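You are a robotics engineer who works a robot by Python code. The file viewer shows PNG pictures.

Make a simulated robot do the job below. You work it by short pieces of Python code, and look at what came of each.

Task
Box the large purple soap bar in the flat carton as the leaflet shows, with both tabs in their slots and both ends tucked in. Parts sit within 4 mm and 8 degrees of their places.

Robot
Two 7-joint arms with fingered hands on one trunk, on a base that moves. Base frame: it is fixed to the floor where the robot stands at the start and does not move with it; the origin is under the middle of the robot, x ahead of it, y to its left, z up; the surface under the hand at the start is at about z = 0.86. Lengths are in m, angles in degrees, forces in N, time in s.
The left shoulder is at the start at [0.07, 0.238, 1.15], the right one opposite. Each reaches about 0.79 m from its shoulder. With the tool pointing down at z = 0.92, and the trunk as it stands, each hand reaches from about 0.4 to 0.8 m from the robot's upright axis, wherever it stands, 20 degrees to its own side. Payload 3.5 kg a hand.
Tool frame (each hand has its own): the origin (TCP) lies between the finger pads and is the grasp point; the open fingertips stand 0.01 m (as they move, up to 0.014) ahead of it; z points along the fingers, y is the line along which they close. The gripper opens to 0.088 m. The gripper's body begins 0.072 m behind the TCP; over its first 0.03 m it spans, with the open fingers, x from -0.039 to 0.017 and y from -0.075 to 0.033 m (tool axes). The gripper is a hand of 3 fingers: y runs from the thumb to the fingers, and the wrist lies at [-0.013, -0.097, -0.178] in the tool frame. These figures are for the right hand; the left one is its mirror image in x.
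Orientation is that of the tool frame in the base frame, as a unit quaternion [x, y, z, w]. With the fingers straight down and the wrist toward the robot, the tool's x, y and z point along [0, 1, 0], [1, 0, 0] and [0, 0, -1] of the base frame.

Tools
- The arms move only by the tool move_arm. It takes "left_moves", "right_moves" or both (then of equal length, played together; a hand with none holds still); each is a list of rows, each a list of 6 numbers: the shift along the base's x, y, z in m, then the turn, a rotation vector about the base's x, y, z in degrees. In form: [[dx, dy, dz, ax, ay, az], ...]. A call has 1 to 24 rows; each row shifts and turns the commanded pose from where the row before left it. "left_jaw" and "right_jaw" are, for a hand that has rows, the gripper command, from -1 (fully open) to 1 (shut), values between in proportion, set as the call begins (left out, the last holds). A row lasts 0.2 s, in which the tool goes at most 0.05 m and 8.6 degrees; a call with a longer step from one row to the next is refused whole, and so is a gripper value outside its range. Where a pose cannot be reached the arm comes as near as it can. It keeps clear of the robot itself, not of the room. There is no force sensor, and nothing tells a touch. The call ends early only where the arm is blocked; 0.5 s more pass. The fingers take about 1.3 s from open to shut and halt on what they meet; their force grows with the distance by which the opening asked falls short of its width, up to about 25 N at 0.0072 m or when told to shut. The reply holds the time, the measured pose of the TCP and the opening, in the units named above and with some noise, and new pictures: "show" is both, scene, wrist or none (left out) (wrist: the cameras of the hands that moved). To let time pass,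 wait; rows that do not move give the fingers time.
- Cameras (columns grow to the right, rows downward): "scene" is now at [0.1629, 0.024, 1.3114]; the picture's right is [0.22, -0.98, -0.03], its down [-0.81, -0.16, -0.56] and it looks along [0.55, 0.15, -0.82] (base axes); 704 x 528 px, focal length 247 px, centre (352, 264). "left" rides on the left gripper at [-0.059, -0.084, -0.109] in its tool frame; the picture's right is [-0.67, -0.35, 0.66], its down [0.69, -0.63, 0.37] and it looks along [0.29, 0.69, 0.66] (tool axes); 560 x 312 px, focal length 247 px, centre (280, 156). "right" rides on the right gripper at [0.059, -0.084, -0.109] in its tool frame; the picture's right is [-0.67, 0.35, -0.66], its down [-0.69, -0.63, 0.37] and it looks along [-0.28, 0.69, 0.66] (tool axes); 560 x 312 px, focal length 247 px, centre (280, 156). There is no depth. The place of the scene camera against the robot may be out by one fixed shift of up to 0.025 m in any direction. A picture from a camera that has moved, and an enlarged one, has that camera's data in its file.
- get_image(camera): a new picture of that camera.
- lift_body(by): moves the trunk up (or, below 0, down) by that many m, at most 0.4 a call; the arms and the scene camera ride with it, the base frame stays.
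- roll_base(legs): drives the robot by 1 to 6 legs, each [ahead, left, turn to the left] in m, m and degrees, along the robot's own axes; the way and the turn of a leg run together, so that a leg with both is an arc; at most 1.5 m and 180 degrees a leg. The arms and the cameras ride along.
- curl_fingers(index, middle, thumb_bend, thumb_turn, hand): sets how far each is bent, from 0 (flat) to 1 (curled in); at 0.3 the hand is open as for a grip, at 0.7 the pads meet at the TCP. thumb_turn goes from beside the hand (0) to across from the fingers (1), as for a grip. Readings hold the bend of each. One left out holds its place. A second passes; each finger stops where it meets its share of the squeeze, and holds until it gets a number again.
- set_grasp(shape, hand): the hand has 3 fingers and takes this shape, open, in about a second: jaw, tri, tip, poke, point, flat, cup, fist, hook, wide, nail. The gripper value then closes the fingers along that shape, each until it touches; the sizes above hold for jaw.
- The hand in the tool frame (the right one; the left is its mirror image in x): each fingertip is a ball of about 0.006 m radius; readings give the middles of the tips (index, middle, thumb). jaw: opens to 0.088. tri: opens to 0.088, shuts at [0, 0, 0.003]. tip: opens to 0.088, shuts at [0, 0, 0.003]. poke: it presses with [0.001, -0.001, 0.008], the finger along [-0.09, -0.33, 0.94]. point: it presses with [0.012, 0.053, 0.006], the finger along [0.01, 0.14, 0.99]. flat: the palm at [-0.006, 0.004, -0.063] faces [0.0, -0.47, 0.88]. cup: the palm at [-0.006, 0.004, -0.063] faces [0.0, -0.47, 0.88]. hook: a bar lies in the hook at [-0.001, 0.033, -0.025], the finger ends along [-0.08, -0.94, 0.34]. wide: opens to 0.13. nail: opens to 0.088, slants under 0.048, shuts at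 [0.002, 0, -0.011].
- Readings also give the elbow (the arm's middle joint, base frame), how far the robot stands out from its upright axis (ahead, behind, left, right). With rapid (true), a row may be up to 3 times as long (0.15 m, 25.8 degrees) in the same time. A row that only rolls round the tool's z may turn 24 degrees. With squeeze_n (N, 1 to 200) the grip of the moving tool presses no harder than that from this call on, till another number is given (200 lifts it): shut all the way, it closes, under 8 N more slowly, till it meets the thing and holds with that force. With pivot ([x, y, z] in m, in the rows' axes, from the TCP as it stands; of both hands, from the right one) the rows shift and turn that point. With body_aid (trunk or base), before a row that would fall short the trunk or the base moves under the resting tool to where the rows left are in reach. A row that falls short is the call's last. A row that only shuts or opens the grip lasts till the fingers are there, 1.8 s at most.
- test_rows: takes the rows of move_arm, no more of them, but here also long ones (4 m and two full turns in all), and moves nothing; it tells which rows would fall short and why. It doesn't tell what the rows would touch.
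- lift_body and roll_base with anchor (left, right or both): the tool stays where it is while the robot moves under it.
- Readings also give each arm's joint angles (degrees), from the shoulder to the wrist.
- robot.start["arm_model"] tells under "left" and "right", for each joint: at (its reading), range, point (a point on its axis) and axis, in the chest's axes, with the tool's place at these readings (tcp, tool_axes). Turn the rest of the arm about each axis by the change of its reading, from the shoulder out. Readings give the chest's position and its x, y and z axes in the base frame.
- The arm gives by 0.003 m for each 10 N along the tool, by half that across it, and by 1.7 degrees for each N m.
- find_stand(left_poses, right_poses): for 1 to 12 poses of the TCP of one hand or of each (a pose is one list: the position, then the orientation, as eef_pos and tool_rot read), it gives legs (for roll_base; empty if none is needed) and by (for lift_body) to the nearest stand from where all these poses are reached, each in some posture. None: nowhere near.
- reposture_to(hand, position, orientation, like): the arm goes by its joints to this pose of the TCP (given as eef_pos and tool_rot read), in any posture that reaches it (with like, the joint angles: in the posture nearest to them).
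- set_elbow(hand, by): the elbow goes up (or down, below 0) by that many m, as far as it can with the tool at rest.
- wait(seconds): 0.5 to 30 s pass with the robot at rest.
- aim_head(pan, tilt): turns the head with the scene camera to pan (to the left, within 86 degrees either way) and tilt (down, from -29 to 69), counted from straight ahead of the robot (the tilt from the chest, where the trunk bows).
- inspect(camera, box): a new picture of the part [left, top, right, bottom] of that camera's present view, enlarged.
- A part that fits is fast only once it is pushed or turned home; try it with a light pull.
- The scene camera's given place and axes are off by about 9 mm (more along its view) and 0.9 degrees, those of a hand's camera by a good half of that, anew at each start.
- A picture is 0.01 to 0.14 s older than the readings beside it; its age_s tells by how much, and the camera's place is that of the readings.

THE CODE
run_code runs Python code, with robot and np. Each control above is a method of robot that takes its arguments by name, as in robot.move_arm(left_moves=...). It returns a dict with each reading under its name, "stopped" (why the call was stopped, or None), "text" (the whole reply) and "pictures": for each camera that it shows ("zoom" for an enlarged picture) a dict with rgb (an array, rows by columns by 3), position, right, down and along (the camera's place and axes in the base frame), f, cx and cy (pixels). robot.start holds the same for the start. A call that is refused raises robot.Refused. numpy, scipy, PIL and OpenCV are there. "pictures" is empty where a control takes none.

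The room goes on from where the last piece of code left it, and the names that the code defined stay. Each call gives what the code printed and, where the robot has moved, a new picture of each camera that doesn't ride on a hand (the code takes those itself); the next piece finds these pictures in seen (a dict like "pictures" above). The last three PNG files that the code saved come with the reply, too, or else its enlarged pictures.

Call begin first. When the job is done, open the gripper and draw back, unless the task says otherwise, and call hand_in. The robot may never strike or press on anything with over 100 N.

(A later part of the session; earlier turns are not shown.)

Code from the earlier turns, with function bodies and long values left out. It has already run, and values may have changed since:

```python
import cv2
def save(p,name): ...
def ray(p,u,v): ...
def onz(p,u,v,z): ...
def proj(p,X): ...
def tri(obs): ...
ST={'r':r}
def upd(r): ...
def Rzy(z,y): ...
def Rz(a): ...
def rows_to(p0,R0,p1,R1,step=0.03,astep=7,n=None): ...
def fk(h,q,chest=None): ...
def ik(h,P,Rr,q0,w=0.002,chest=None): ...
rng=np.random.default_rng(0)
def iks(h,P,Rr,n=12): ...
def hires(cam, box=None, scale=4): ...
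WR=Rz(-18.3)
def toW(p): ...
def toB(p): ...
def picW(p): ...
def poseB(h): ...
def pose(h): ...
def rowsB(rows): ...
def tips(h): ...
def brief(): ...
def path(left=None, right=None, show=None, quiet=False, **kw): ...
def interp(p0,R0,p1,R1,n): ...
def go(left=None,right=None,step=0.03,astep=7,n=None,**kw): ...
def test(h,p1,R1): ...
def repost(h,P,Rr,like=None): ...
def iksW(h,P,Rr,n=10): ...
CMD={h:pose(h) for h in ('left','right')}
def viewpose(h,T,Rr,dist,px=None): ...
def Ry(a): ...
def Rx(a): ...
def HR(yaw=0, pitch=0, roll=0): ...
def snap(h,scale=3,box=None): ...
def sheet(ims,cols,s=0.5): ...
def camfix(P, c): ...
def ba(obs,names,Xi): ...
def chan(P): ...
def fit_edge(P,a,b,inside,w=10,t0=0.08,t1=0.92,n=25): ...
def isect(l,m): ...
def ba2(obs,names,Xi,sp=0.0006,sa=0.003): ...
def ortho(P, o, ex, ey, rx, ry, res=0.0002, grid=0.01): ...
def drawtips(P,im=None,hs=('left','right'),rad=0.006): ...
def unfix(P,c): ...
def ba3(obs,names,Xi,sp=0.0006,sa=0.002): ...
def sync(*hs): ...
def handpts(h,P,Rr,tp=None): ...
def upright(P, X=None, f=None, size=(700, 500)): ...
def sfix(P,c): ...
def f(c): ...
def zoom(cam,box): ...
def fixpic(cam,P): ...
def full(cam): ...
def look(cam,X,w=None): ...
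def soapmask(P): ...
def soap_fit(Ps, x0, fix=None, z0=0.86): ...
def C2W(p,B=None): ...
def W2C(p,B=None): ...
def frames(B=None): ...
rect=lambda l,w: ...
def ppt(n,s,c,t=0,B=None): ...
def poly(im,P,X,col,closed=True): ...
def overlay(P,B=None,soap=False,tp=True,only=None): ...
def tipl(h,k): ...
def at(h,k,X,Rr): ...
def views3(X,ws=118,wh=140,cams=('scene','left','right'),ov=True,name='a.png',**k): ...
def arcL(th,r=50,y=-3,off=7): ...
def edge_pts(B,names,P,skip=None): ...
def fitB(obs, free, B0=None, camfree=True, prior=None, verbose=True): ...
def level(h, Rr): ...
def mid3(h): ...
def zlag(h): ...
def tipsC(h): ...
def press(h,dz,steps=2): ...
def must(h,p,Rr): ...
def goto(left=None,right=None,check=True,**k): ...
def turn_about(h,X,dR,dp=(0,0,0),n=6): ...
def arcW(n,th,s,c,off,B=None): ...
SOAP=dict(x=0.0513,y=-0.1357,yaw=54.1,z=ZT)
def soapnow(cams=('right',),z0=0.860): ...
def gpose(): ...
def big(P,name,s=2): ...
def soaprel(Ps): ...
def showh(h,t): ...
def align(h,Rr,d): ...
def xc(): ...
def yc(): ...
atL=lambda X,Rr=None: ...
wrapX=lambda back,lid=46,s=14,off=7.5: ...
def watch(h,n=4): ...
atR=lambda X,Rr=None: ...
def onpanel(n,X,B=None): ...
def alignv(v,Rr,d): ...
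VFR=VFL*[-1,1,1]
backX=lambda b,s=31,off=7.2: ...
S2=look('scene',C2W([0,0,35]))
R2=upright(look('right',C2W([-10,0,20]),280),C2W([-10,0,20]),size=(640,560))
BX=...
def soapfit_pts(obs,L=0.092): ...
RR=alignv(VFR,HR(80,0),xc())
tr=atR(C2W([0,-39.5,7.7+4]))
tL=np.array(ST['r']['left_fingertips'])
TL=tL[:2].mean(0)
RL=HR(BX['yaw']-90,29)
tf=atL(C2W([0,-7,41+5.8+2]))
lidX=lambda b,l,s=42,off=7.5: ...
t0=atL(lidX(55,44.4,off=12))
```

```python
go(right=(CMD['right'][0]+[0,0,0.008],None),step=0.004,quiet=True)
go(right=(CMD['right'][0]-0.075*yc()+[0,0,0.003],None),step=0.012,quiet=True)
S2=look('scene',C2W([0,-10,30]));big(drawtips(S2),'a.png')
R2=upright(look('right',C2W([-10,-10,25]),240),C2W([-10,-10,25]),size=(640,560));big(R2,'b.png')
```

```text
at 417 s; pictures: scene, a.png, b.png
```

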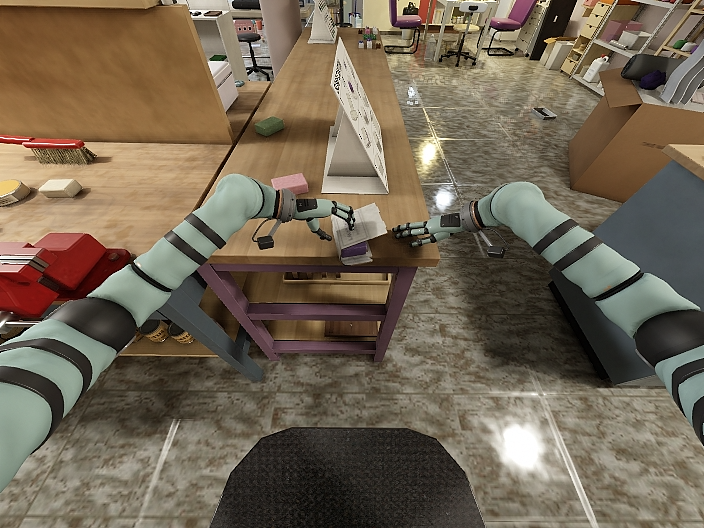

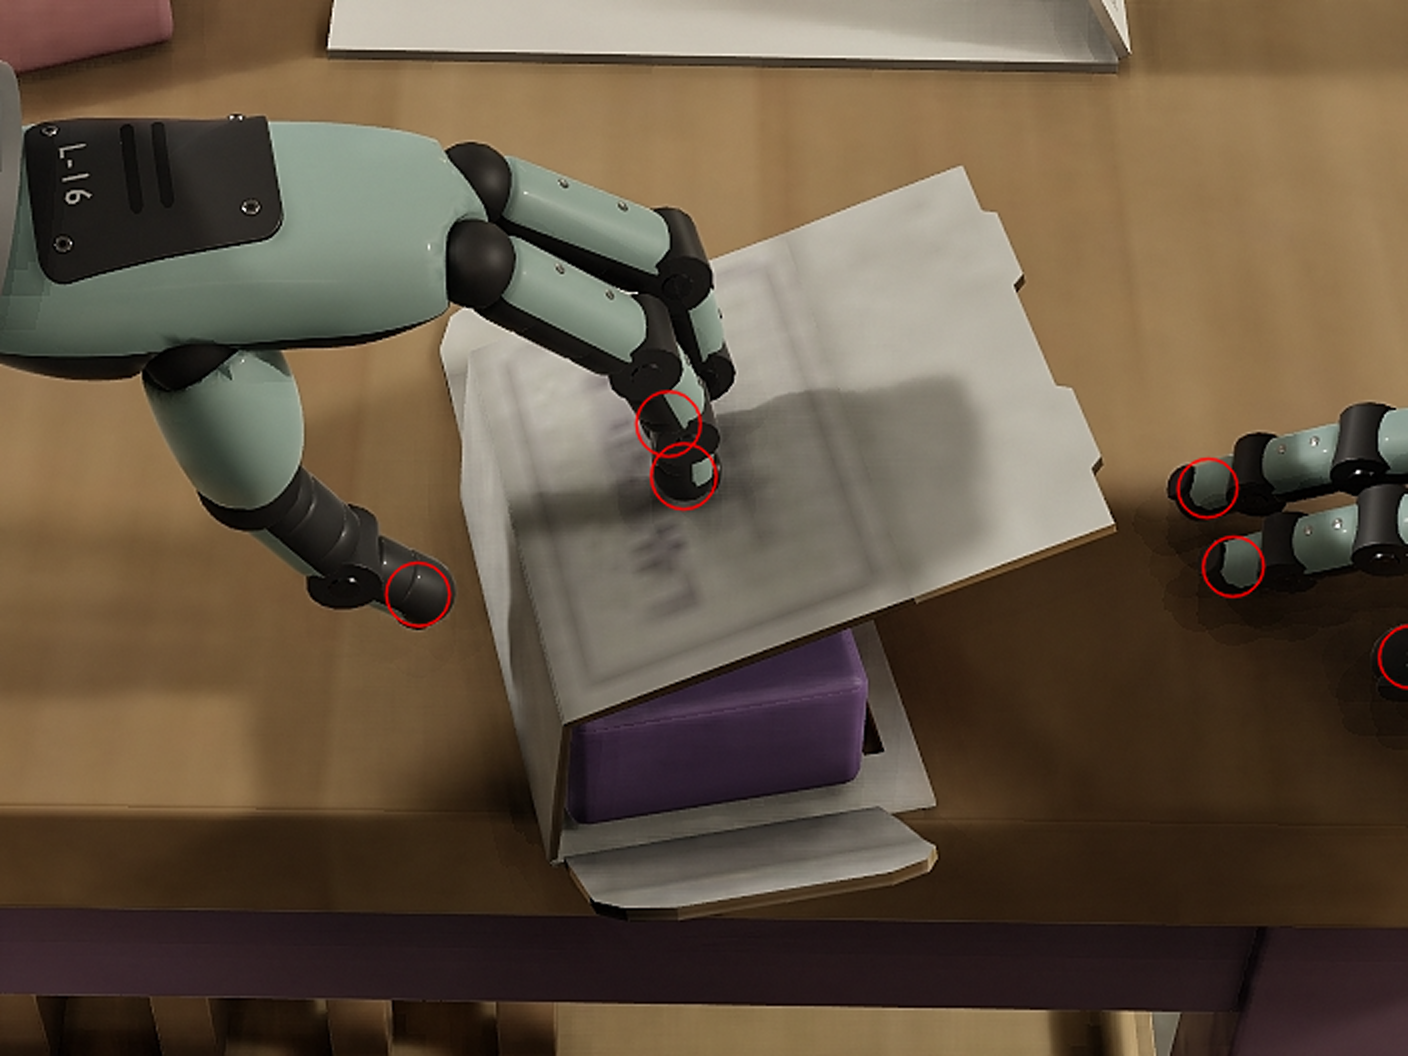

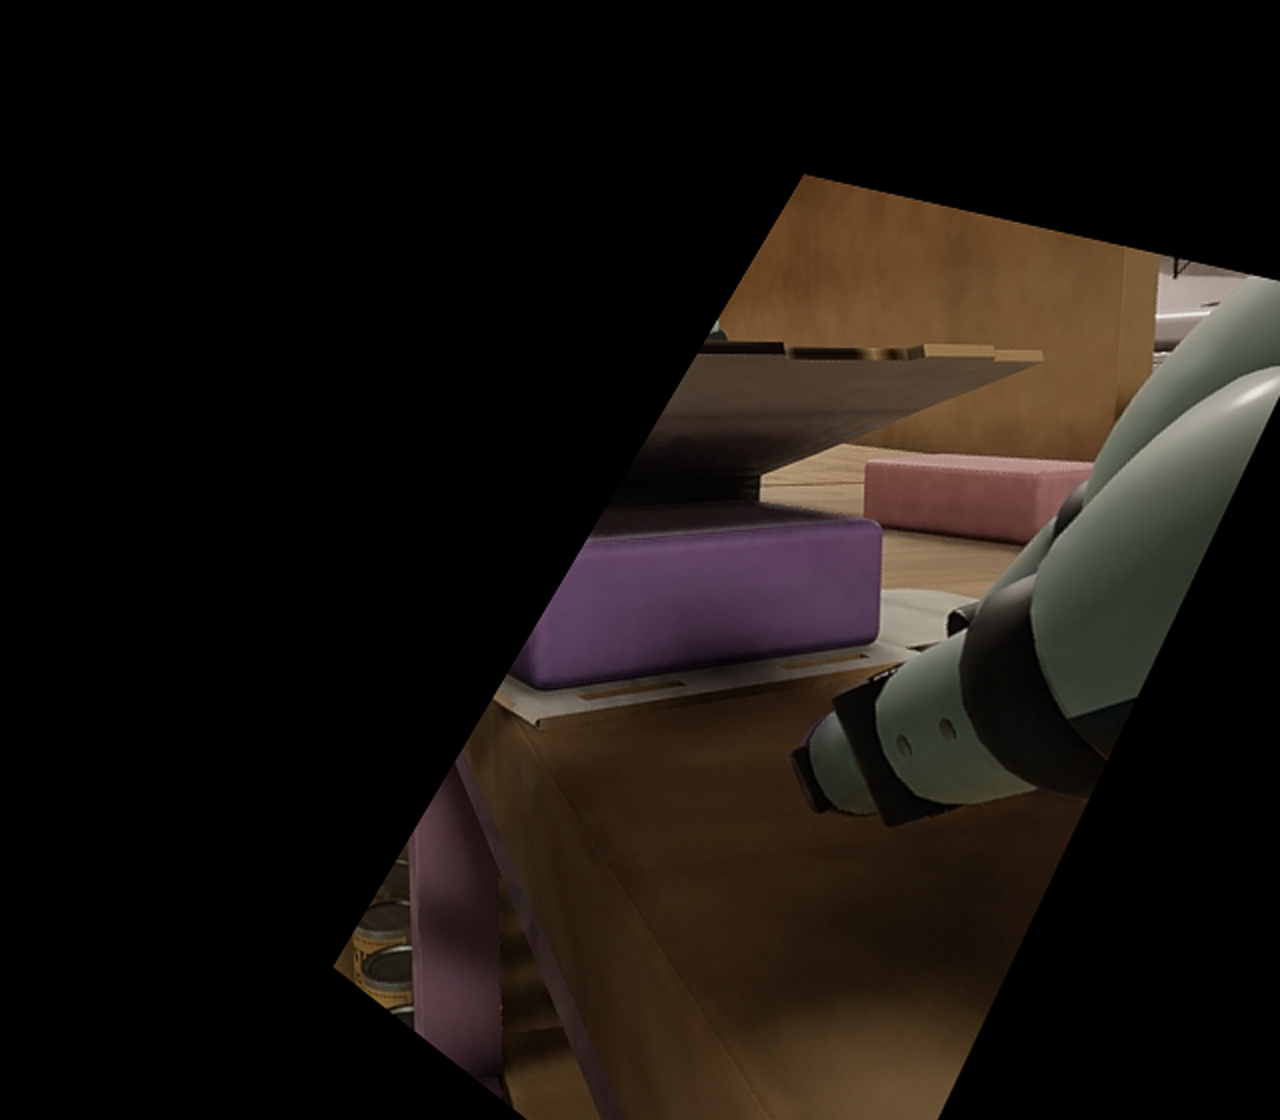

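```python
BX=fitB([(S2,2,[('base',-42,-50.7,1,935,803),('base',-35.2,-37,1,885,752),('lid',0,50,-1,469,352),('lid',0,-50,-1,564,724),('front',38,-50,-1,1114,523),('front',38,50,-1,962,166),('tL',24,19,1,628,908),('tL',24,-19,1,890,873),('wL',0,-31,1,880,807)]),
(R2,2,[('base',-42,-50.7,1,537,721),('front',38,50,1,1043,361)])],['x','y','yaw','back','lid','wL'],dict(BX,back=90,lid=75))
print([onpanel('lid',t) for t in tips('left')[:2]],onpanel('back',tips('left')[2]))
def soapcheck(P,cs,name='a.png'):
    ims=[]
    for c in cs:
        X=C2W([c[0],c[1],0]);im=np.ascontiguousarray(P['rgb']).copy()
        pts=np.array([[a*41+5*u[0]+c[0],b*23.75+5*u[1]+c[1],18.15+k*11.15+5*u[2]] for a in(1,-1) for b in(1,-1) for k in(1,-1) for u in SPH])
        uv=np.array([proj(P,C2W(p)) for p in pts]);hull=cv2.convexHull(np.float32(uv))[:,0]
        cv2.polylines(im,[np.int32(hull*16)],True,(255,255,0),1,cv2.LINE_AA,4);ims.append(im)
    return ims
SPH=rng.normal(size=(150,3));SPH/=np.linalg.norm(SPH,axis=1)[:,None]
save(np.hstack([soapcheck(S2,[(1,1)])[0],soapcheck(R2,[(1,1)])[0][:528]]),'a.png')
```

```text
{'x': -0.0125, 'y': -0.019, 'yaw': 12.8, 'back': 94.8, 'lid': 67.8, 'front': 0.0, 'wR': 0.0, 'tR': 0.0, 'wL': 41.9, 'tL': -0.7} cam [-0.1 -0.  -0.1  0.1  0.   0.1] rms 4.01 max 23.2
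[array([34.3, -9.6, -8.5]), array([34.4,  4.5, -8.4])] [ 28.5  -3.7 -19.3]
at 417 s; pictures: a.png
```

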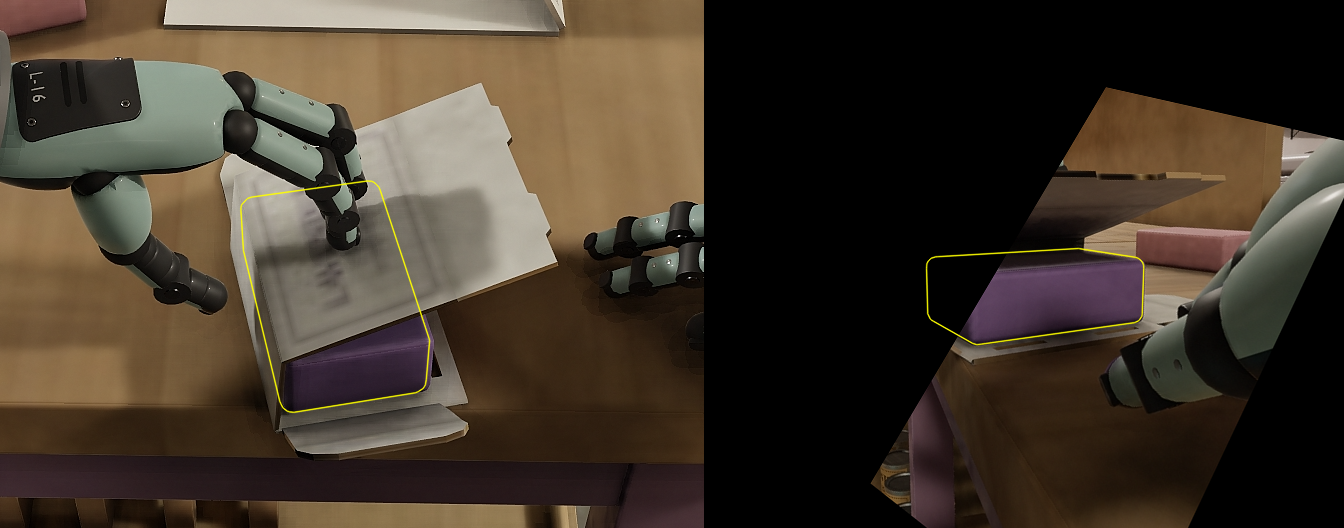

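```python
def resid(obs,B=None):
    for P,s,pl in obs:
        for n,a,c,t,u,v in pl: print((n,a,c,t),(proj(P,ppt(n,a,c,t,B))-((np.array([u,v])+.5)/s-.5)).round(1))
OB=[(S2,2,[('base',-42,-50.7,1,935,803),('base',-35.2,-37,1,885,752),('lid',0,50,-1,469,352),('lid',0,-50,-1,564,724),('front',38,-50,-1,1114,523),('front',38,50,-1,962,166),('tL',24,19,1,628,908),('tL',24,-19,1,890,873),('wL',0,-31,1,880,807)]),
(R2,2,[('base',-42,-50.7,1,537,721),('front',38,50,1,1043,361)])]
resid(OB);save(np.hstack([overlay(S2),overlay(R2)[:528]]),'a.png')
```

```text
('base', -42, -50.7, 1) [-0.  -0.3]
('base', -35.2, -37, 1) [-0.8  1.3]
('lid', 0, 50, -1) [1.  0.2]
('lid', 0, -50, -1) [-0.3  1.1]
('front', 38, -50, -1) [-0.8  1.4]
('front', 38, 50, -1) [ 0.2 -0.5]
('tL', 24, 19, 1) [23.2  0.5]
('tL', 24, -19, 1) [-0.3  0.3]
('wL', 0, -31, 1) [-0.5  1.3]
('base', -42, -50.7, 1) [ 0.9 -1.1]
('front', 38, 50, 1) [ 0.4 -0.1]
at 417 s; pictures: a.png
```

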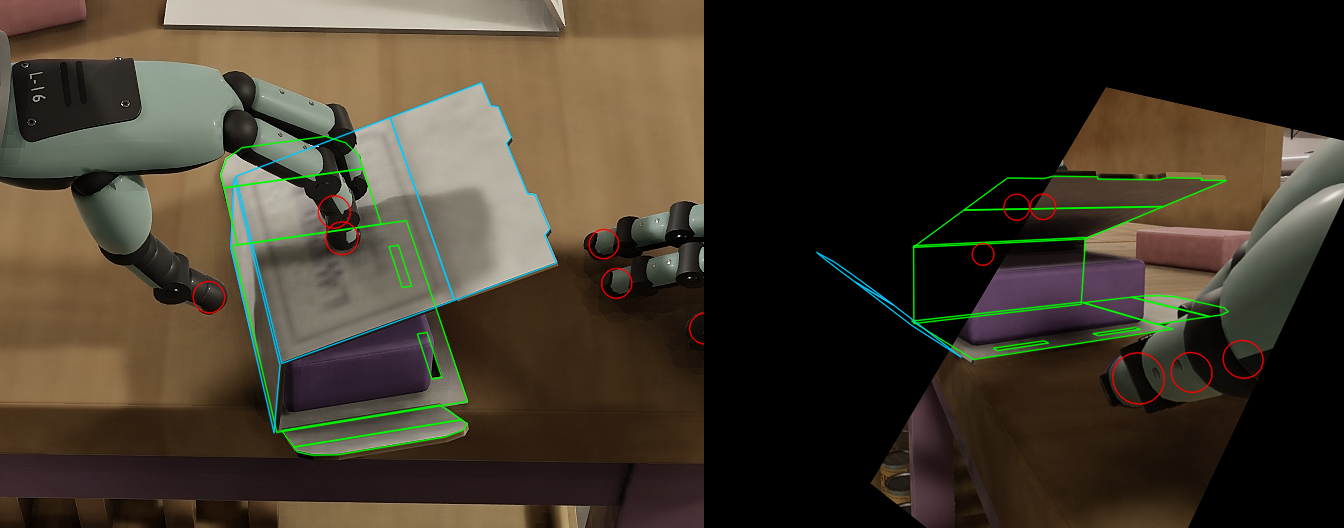

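```python
Xl=CMD['left'][0]+RL.apply(TL);print(W2C(Xl),tipsC('left'))
go(left=(CMD['left'][0]+Rz(BX['yaw']).apply([0.002,0.0005,-0.0085]),None),step=0.003,quiet=True);print(tipsC('left'),zlag('left'))
goto(right=(CMD['right'][0]-0.02*yc()+[0,0,0.07],None),tol=0.005)
upd(robot.set_grasp(shape='point',hand='right'));upd(robot.wait(seconds=1));print(ST['r']['right_fingertips'],ST['r']['right_bend'])
TR=tipl('right',0);RR=HR(BX['yaw']+80,18)
frontX=lambda l,f,s,off=7.2,b=90,c=0: ppt('front',s,c,-off,dict(BX,back=b,lid=l,front=f))
for a in [(88,0,31,14),(85.5,94,22,7.2)]: showh('right',atR(frontX(*a)))
t0=atR(frontX(88,0,31,16));goto(right=(t0[0]+[0,0,0.015],RR),tol=0.003,step=0.015);goto(right=t0,step=0.008)
Ps=views3(C2W([0,-10,25]),ws=118,wh=260,cams=('scene','left','right'),B=dict(BX,back=92,lid=85))
```

```text
[-0.0506 -0.8255 58.3699] [[-9.6, -0.5, 58.2], [4.5, -0.6, 58.2], [-3.7, 49.8, 31.1]]
[[-6.1, -1.6, 50.5], [7.4, -2.4, 50.4], [-0.3, 48.7, 23.4]] [-0.9 -0.6 -0.5]
right err mm [-0.3 -1.4 -1.1]
[[0.0122, 0.0528, -0.0008], [-0.0076, -0.0067, -0.0479], [0.0145, 0.0263, -0.0228]] [0.29, 1.0, 0.98, 0.87]
{'idx': [0.0, -64.0, 58.0], 'mid': [7.0, -137.0, 84.0], 'thb': [-8.0, -95.0, 70.0], 'cam': [-74.0, -216.0, 118.0], 'wrist': [-10.0, -261.0, 180.0], 'b1': [24.0, -219.0, 103.0], 'b2': [-31.0, -209.0, 103.0]}
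{'idx': [-0.0, -40.0, 23.0], 'mid': [7.0, -114.0, 50.0], 'thb': [-8.0, -71.0, 36.0], 'cam': [-74.0, -193.0, 84.0], 'wrist': [-10.0, -239.0, 146.0], 'b1': [25.0, -195.0, 69.0], 'b2': [-31.0, -186.0, 69.0]}
right err mm [ 0.5 -0.9 -2. ]
right err mm [-1.  -2.  -0.2]
at 426 s; pictures: scene, a.png
```

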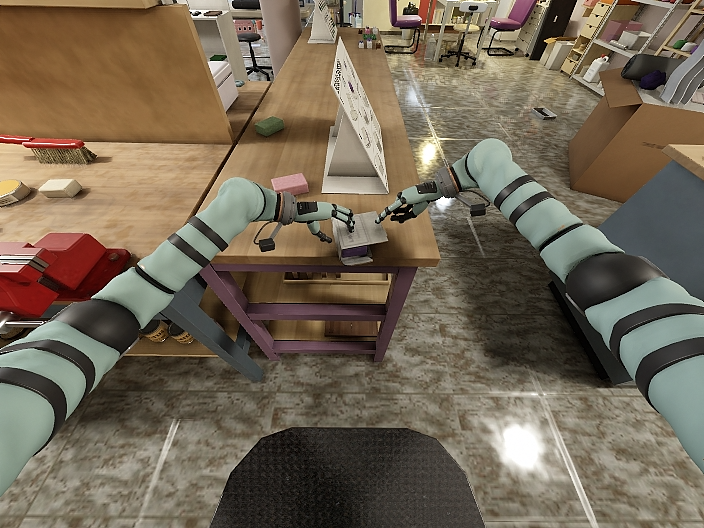

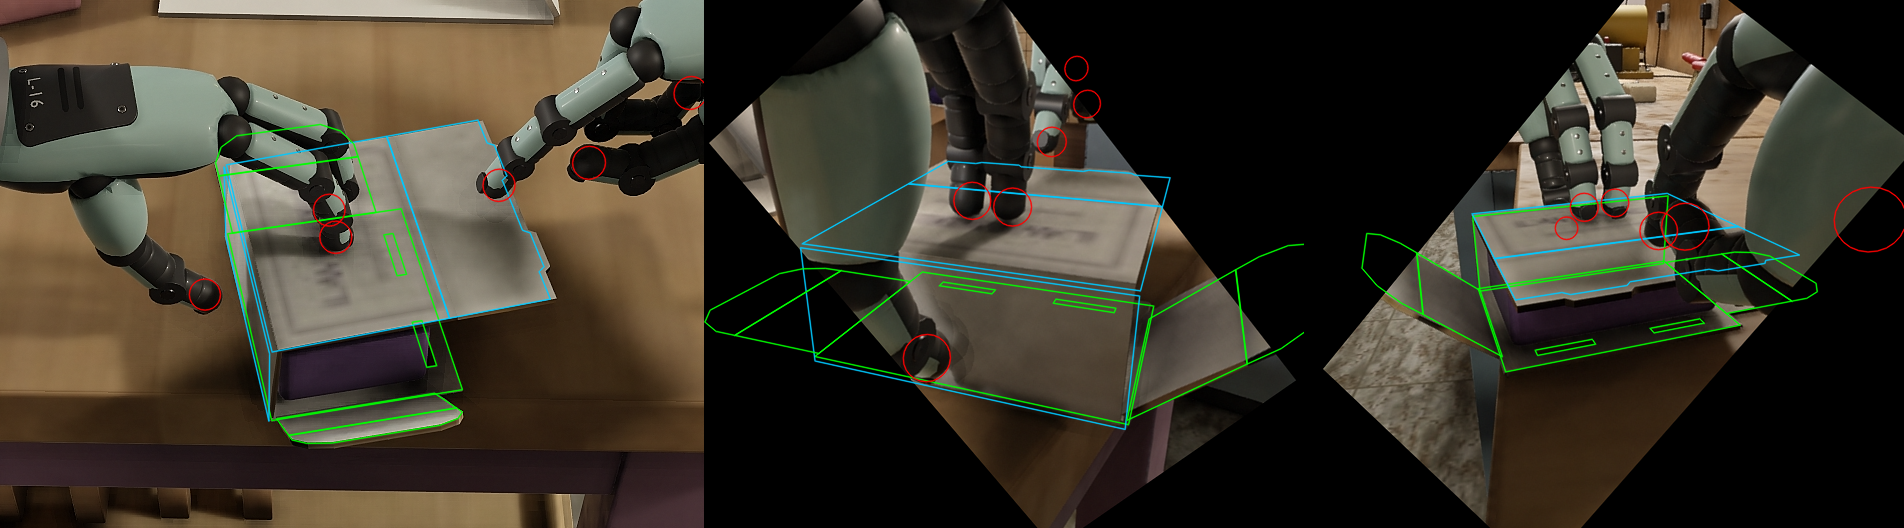

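```python
wp=[atR(frontX(l,f,s,b=93)) for l,f,s in [(84,0,30),(86,0,30),(88,1,30),(90,4,30),(91.5,8,30),(91.5,14,29.5),(91.5,20,29)]]
path(right=wp);print(tipsC('right'),ST['r']['right_fingertips'][0])
go(left=(CMD['left'][0]+[0,0,0.002],None),quiet=True)
goto(left=atL(C2W([0,-9.5,52])),step=0.003);print(tipsC('left'))
Ps=views3(C2W([0,-10,25]),ws=118,wh=260,cams=('scene','left','right'),B=dict(BX,back=91,lid=93.5,front=20))
```

```text
right err mm [-0.3 -2.2  0.5] deg 0.4
[[0.7, -65.6, 30.6], [6.4, -139.7, 56.0], [-8.6, -97.2, 42.6]] [0.0109, 0.0536, -0.0011]
[[-7.0, -10.4, 53.6], [7.0, -10.7, 54.2], [-1.6, 40.2, 26.9]]
at 430 s; pictures: scene, a.png
```

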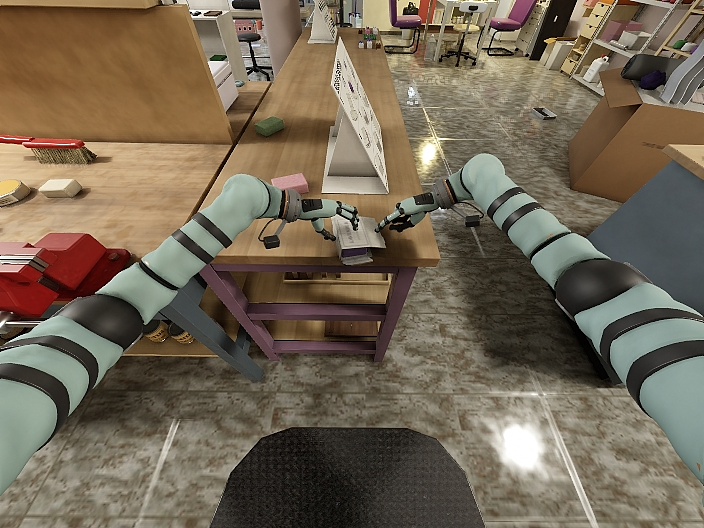

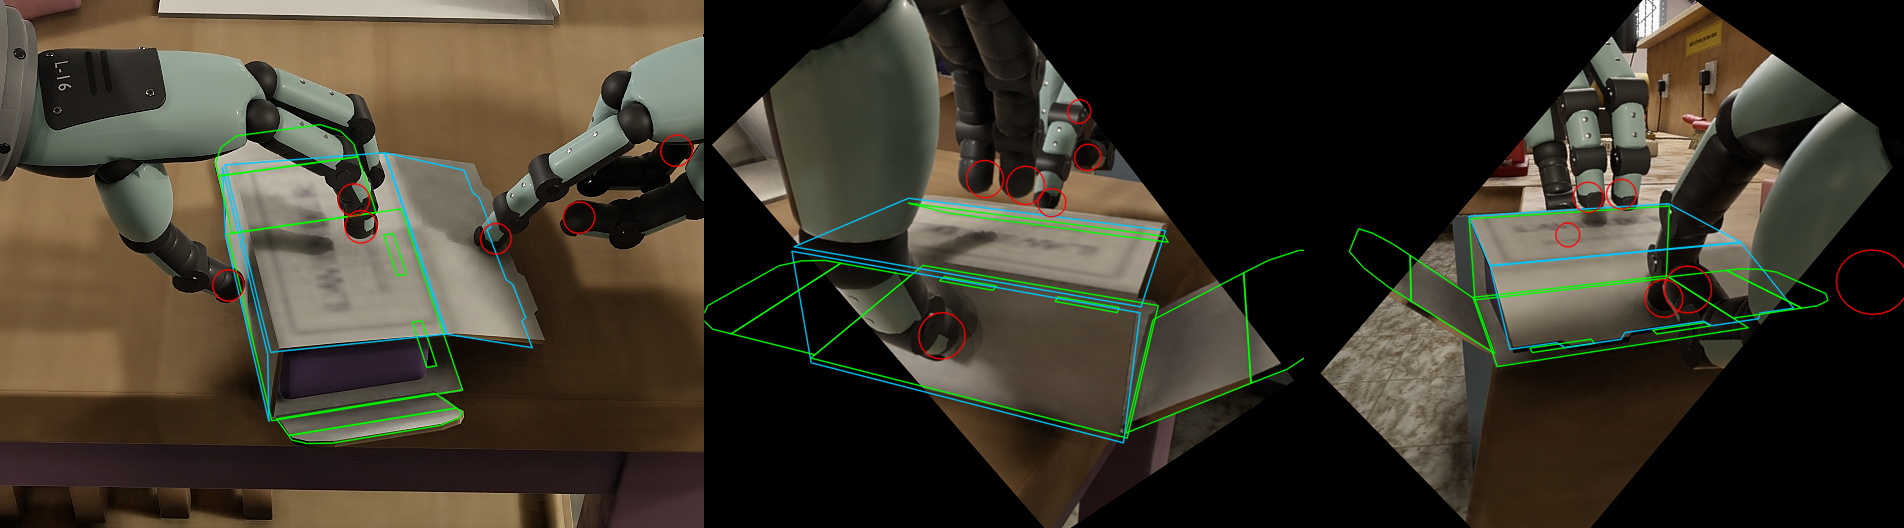

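```python
keys=np.array([(91.5,20,29,93),(92,30,28.5,92),(92.5,40,27.5,91),(91,50,26.5,90),(88,60,25.5,90),(85.5,70,24.5,90),(84.5,76,24,90)])
def dense(keys,n):
    u=np.linspace(0,len(keys)-1,n+1)[1:];return np.array([np.interp(u,np.arange(len(keys)),keys[:,k]) for k in range(keys.shape[1])]).T
path(right=[atR(frontX(l,f,s,b=b)) for l,f,s,b in dense(keys,14)]);print(tipsC('right'),ST['r']['right_fingertips'][0],tipsC('left'))
Ps=views3(C2W([0,-20,20]),ws=118,wh=200,cams=('scene','left','right'),B=dict(BX,back=90,lid=84.5,front=76))
```

```text
[[0.6, -48.7, 25.4], [7.2, -122.4, 52.0], [-7.6, -79.9, 38.4]] [0.012, 0.0527, -0.0003] [[-6.9, -8.9, 52.6], [7.1, -9.2, 53.2], [-2.2, 41.7, 25.4]]
at 433 s; pictures: scene, a.png
```

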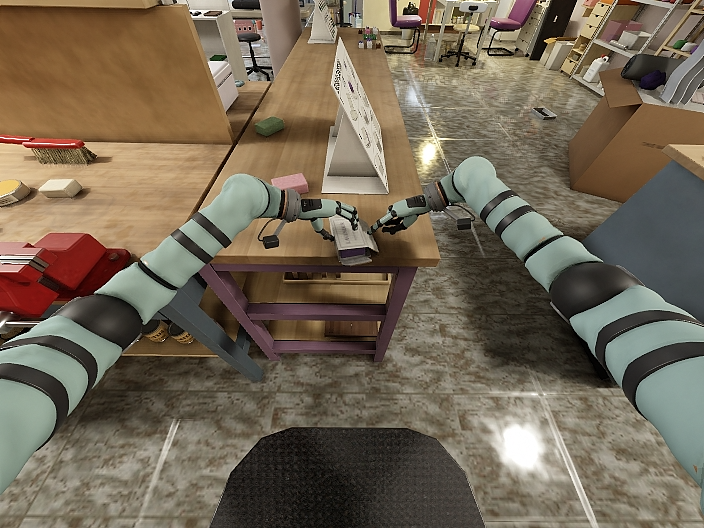

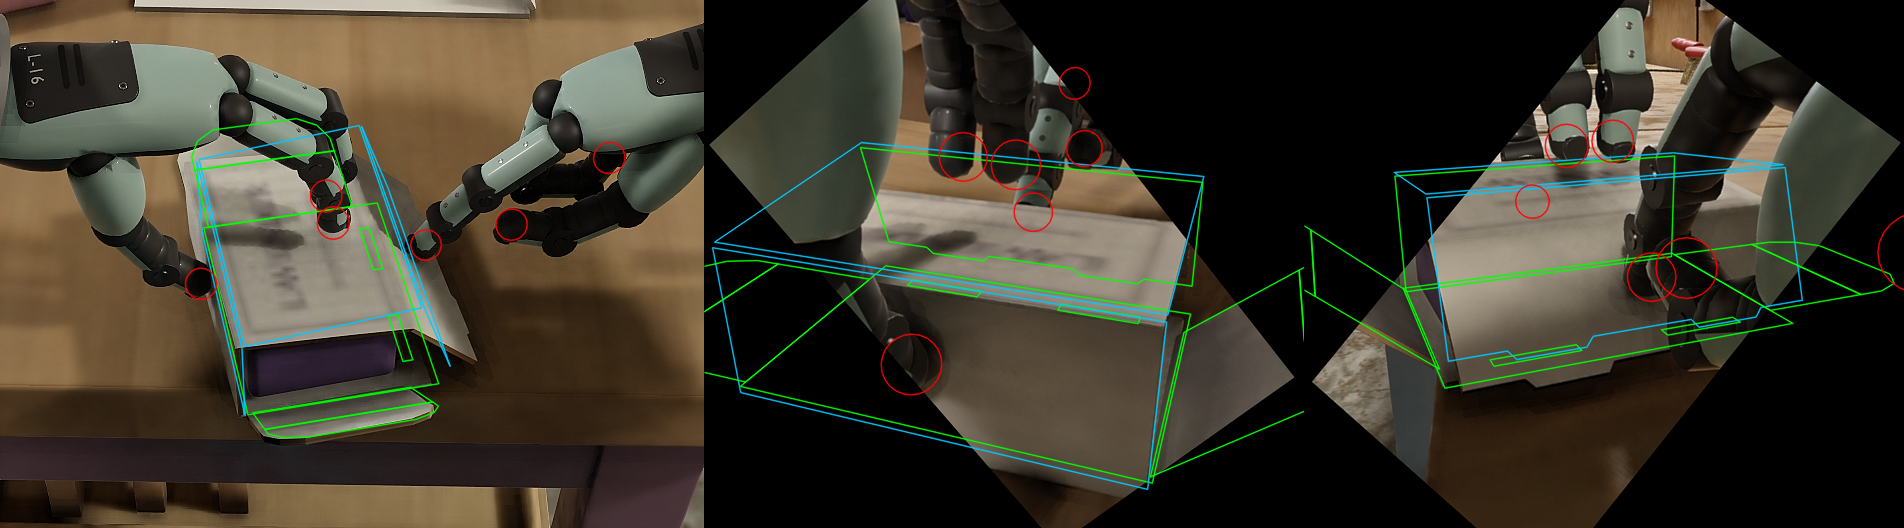

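```python
S2=look('scene',C2W([0,-10,20]));big(S2,'a.png')
R2=upright(look('right',C2W([-25,-35,15]),160),C2W([-25,-35,15]),size=(640,560));big(R2,'b.png')
```

```text
at 433 s; pictures: a.png, b.png
```

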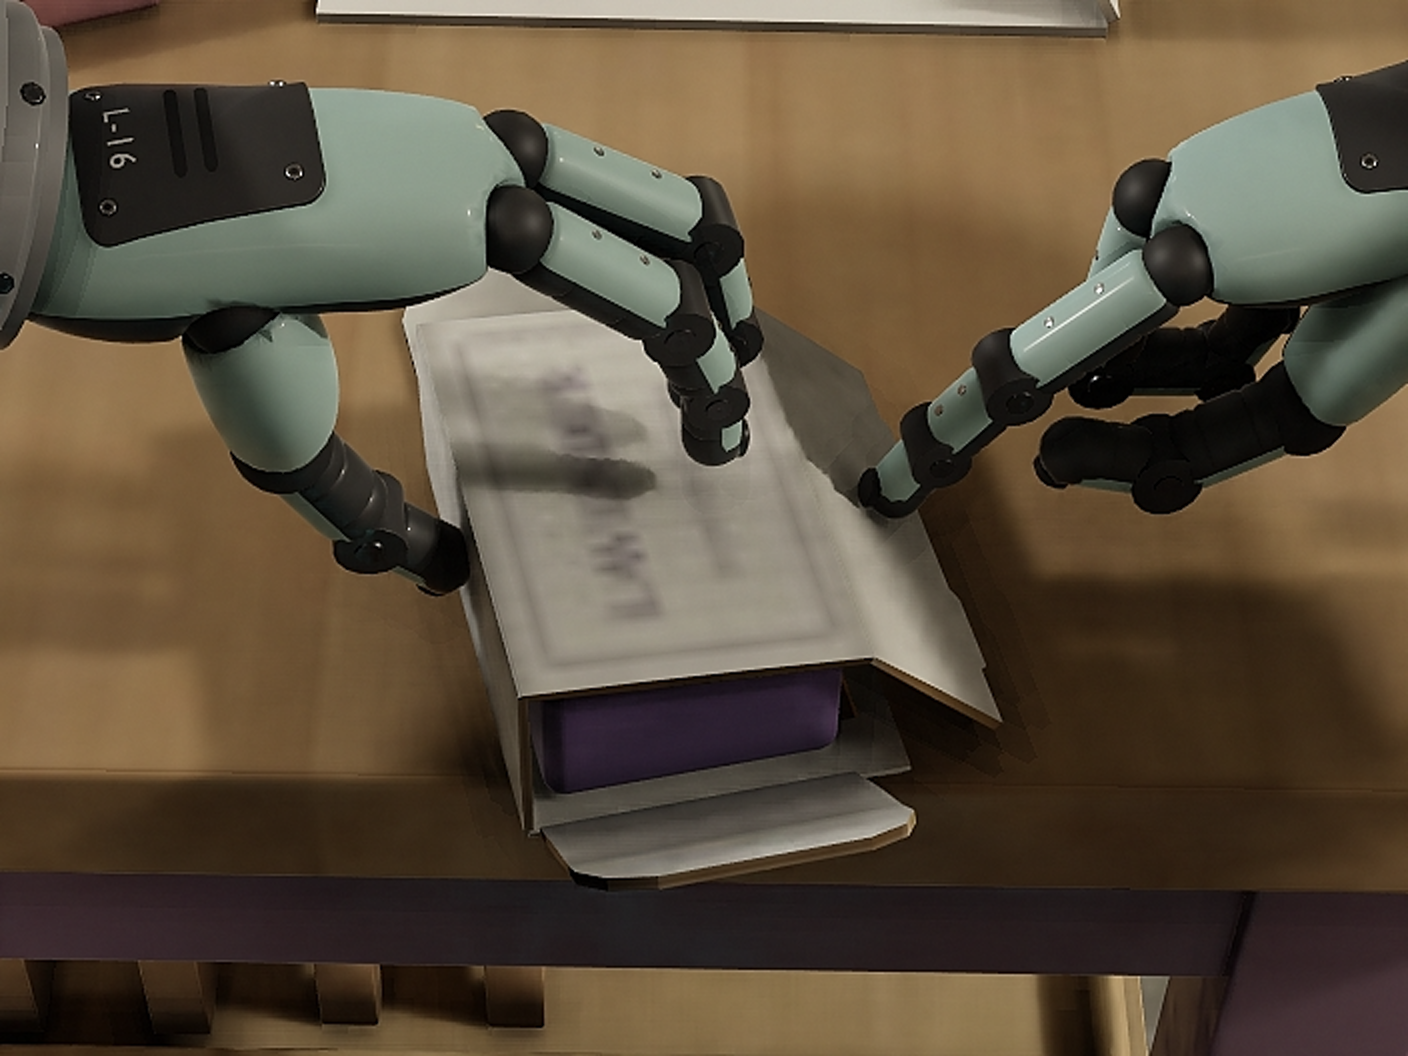

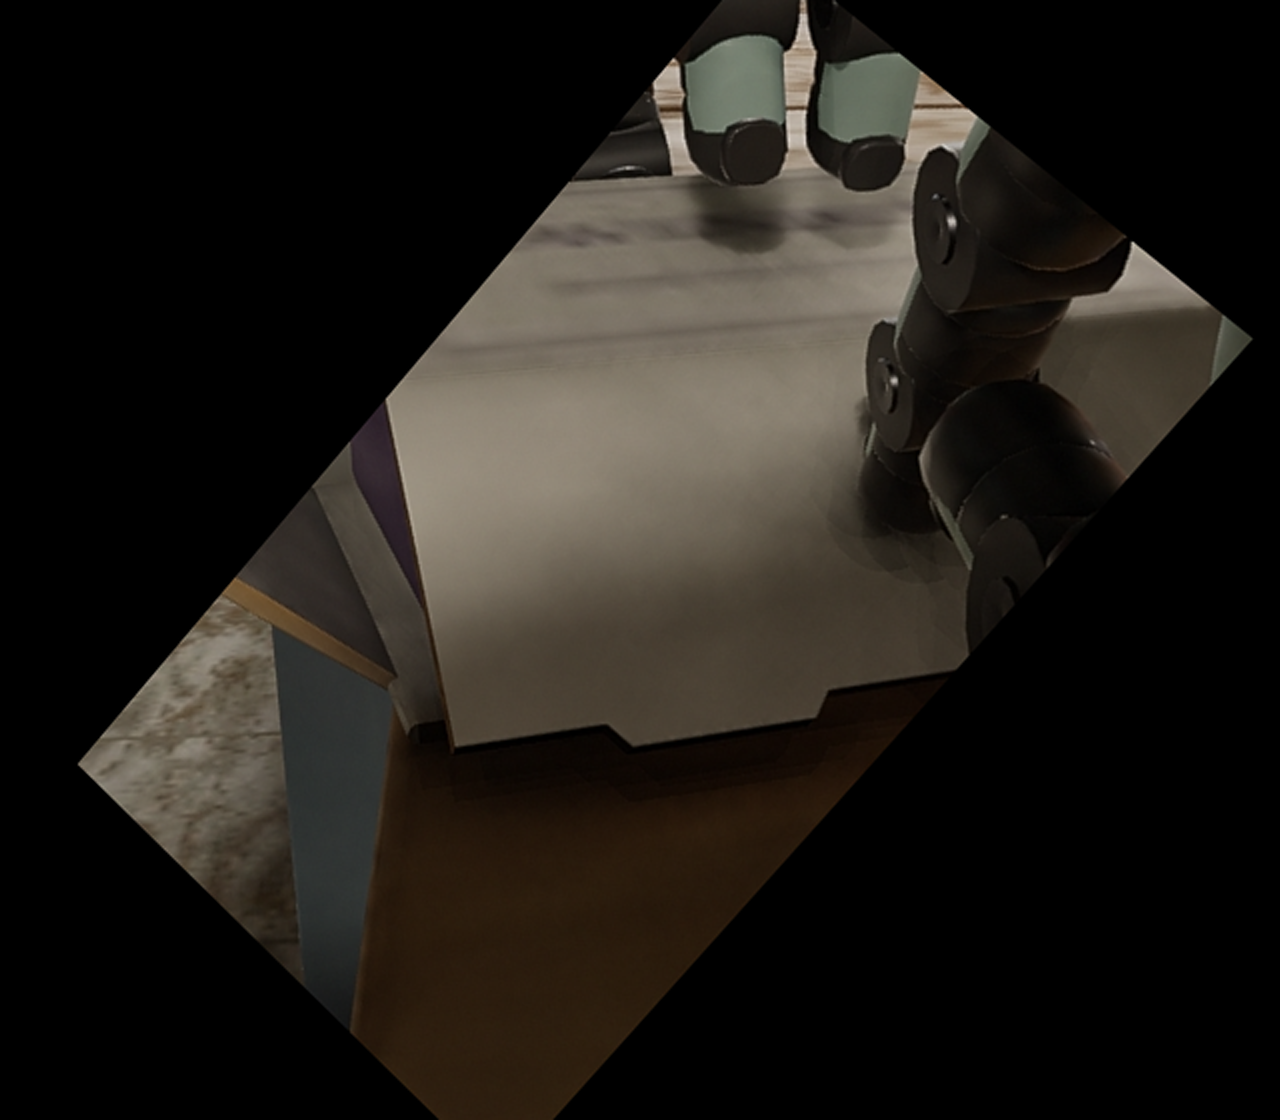

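```python
OB=[(S2,2,[('base',-42,-50.7,1,910,768),('lid',0,50,-1,417,325),('lid',0,-50,-1,519,697),('lid',65.7,-50,-1,874,657),('front',38,-50,-1,1003,720),('front',38,50,-1,863,371),('tL',24,19,1,657,876),('tL',24,-19,1,870,840),('wL',0,-31,1,856,772)]),
(R2,2,[('base',-42,-50.7,1,412,727),('front',38,-50,-1,455,747),('front',40.4,-34,-1,633,746),('front',40.4,-16,-1,817,716),('front',38,-14,-1,829,689)])]
BX=fitB(OB,['x','y','yaw','back','lid','front','wL'],dict(BX,back=92,lid=92,front=45));resid(OB)
print([onpanel('lid',t) for t in tips('left')[:2]],onpanel('back',tips('left')[2]),onpanel('front',tips('right')[0]),tipsC('left'),tipsC('right'))
print('hinge',W2C(ppt('front',0,0,0)),'tab',W2C(ppt('front',40.4,0,0)))
```

```text
{'x': -0.0136, 'y': -0.0155, 'yaw': 14.2, 'back': 89.2, 'lid': 95.7, 'front': 38.4, 'wR': 0.0, 'tR': 0.0, 'wL': 41.8, 'tL': -0.7} cam [-0.2 -0.2 -0.2  0.2  0.2  0.1] rms 0.65 max 1.6
('base', -42, -50.7, 1) [ 0.7 -0.9]
('lid', 0, 50, -1) [1.6 0.4]
('lid', 0, -50, -1) [1.4 1.5]
('lid', 65.7, -50, -1) [-1.2  0.9]
('front', 38, -50, -1) [0.6 2. ]
('front', 38, 50, -1) [0.5 0.1]
('tL', 24, 19, 1) [0.2 1.5]
('tL', 24, -19, 1) [ 0.7 -0.3]
('wL', 0, -31, 1) [-0.2  1.2]
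('base', -42, -50.7, 1) [ 1. -1.]
('front', 38, -50, -1) [ 1.7 -1.6]
('front', 40.4, -34, -1) [ 1.2 -1.8]
('front', 40.4, -16, -1) [ 0.  -0.9]
('front', 38, -14, -1) [ 0.3 -0.6]
[array([ 44.7,  -6.9, -16.6]), array([ 45.3,   7.1, -17.2])] [24.4 -1.  -4.7] [21.1 -0.4 -7.5] [[-6.9, -12.4, 52.6], [7.1, -13.1, 53.2], [-1.0, 38.1, 25.4]] [[-0.4, -52.4, 25.4], [4.4, -126.2, 52.0], [-9.3, -83.3, 38.4]]
hinge [  0.     -31.9145  34.351 ] tab [ -0.     -61.3256   6.6535]
at 433 s; pictures: none, as the robot has not moved
```

```python
def wallcfg(phi,hz,b=89.5):
    tilt=np.degrees(np.arcsin((1+39*np.sin(np.radians(b))-hz)/65.7));l=180+tilt-b
    return dict(BX,back=b,lid=l,front=phi-tilt)
def wallX(phi,hz,s,off=7.4,b=89.5,c=0): return ppt('front',s,c,-off,wallcfg(phi,hz,b))
strut=lambda phi:max(34.35,40.4*np.sin(np.radians(phi))+np.cos(np.radians(phi)))
sync('right');Xn=CMD['right'][0]+RR.apply(TR);print(W2C(Xn),W2C(wallX(43.3,34.35,21)))
keys=np.array([(43.3,21),(46,25),(50,28),(55,29),(60,28.5),(65,28),(70,27.5)])
path(right=[atR(wallX(p,strut(p)+max(0,p-57)*0.08,s)) for p,s in dense(keys,14)]);print(tipsC('right'),ST['r']['right_fingertips'][0],tipsC('left'))
def shots(X,B,wh=170,cams=('scene','right'),s=1.35):
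    Ps={};ims=[]
    for c in cams:
        P=look(c,X,118 if c=='scene' else wh)
        if c!='scene': P=upright(P,X,size=(640,528))
        Ps[c]=P;ims.append((np.asarray(P['rgb']),overlay(P,B)))
    big(np.hstack([i[0] for i in ims]),'a.png',s);big(np.hstack([i[1] for i in ims]),'b.png',1.0);return Ps
Ps=shots(C2W([-25,-30,18]),wallcfg(70,strut(70)))
```

```text
[ -0.6387 -52.3479  25.6769] [  0.     -52.4747  25.3333]
right err mm [ 0.8 -1.   2.3] deg 0.4
[[-0.7, -53.6, 15.0], [5.9, -123.8, 44.6], [-8.0, -80.9, 31.3]] [0.0127, 0.048, 0.0015] [[-6.5, -12.2, 52.3], [7.5, -12.9, 52.9], [-0.1, 37.8, 25.1]]
at 436 s; pictures: scene, a.png, b.png
```

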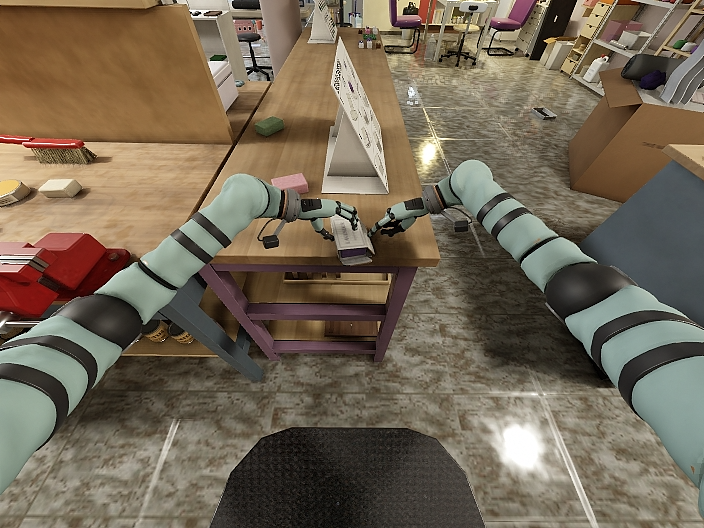

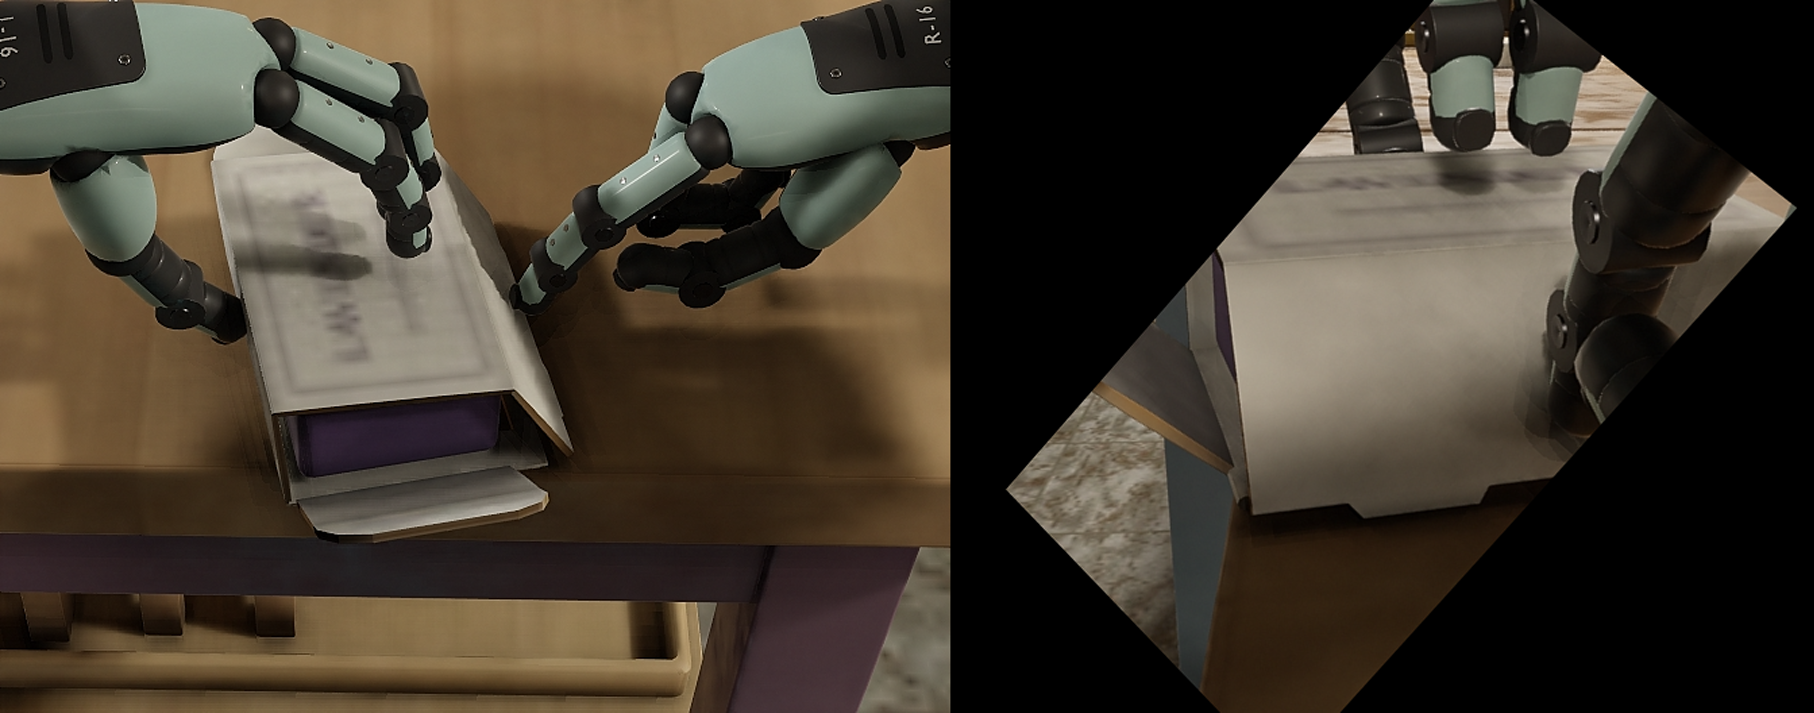

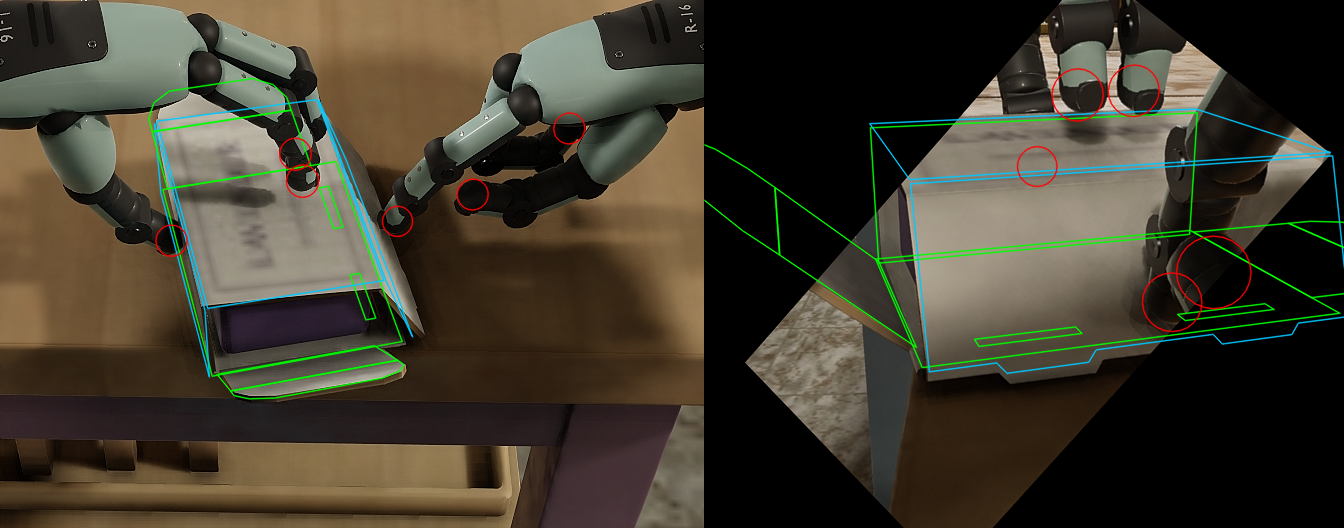

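```python
path(right=[atR(C2W([0,y,z])) for y,z in [(-54,18),(-59,22),(-64,27),(-69,32),(-76,35),(-84,34)]],quiet=True)
upd(robot.wait(seconds=0.5));print(tipsC('right'),ST['r']['right_fingertips'][0],tipsC('left'))
Ps=shots(C2W([-25,-30,25]),wallcfg(29,45.4),wh=200)
```

```text
[[-0.0, -82.4, 34.8], [5.0, -155.7, 61.5], [-9.3, -113.1, 47.6]] [0.0113, 0.0528, -0.0009] [[-6.2, -13.7, 54.1], [7.8, -14.4, 54.7], [0.1, 35.6, 26.3]]
at 438 s; pictures: scene, a.png, b.png
```

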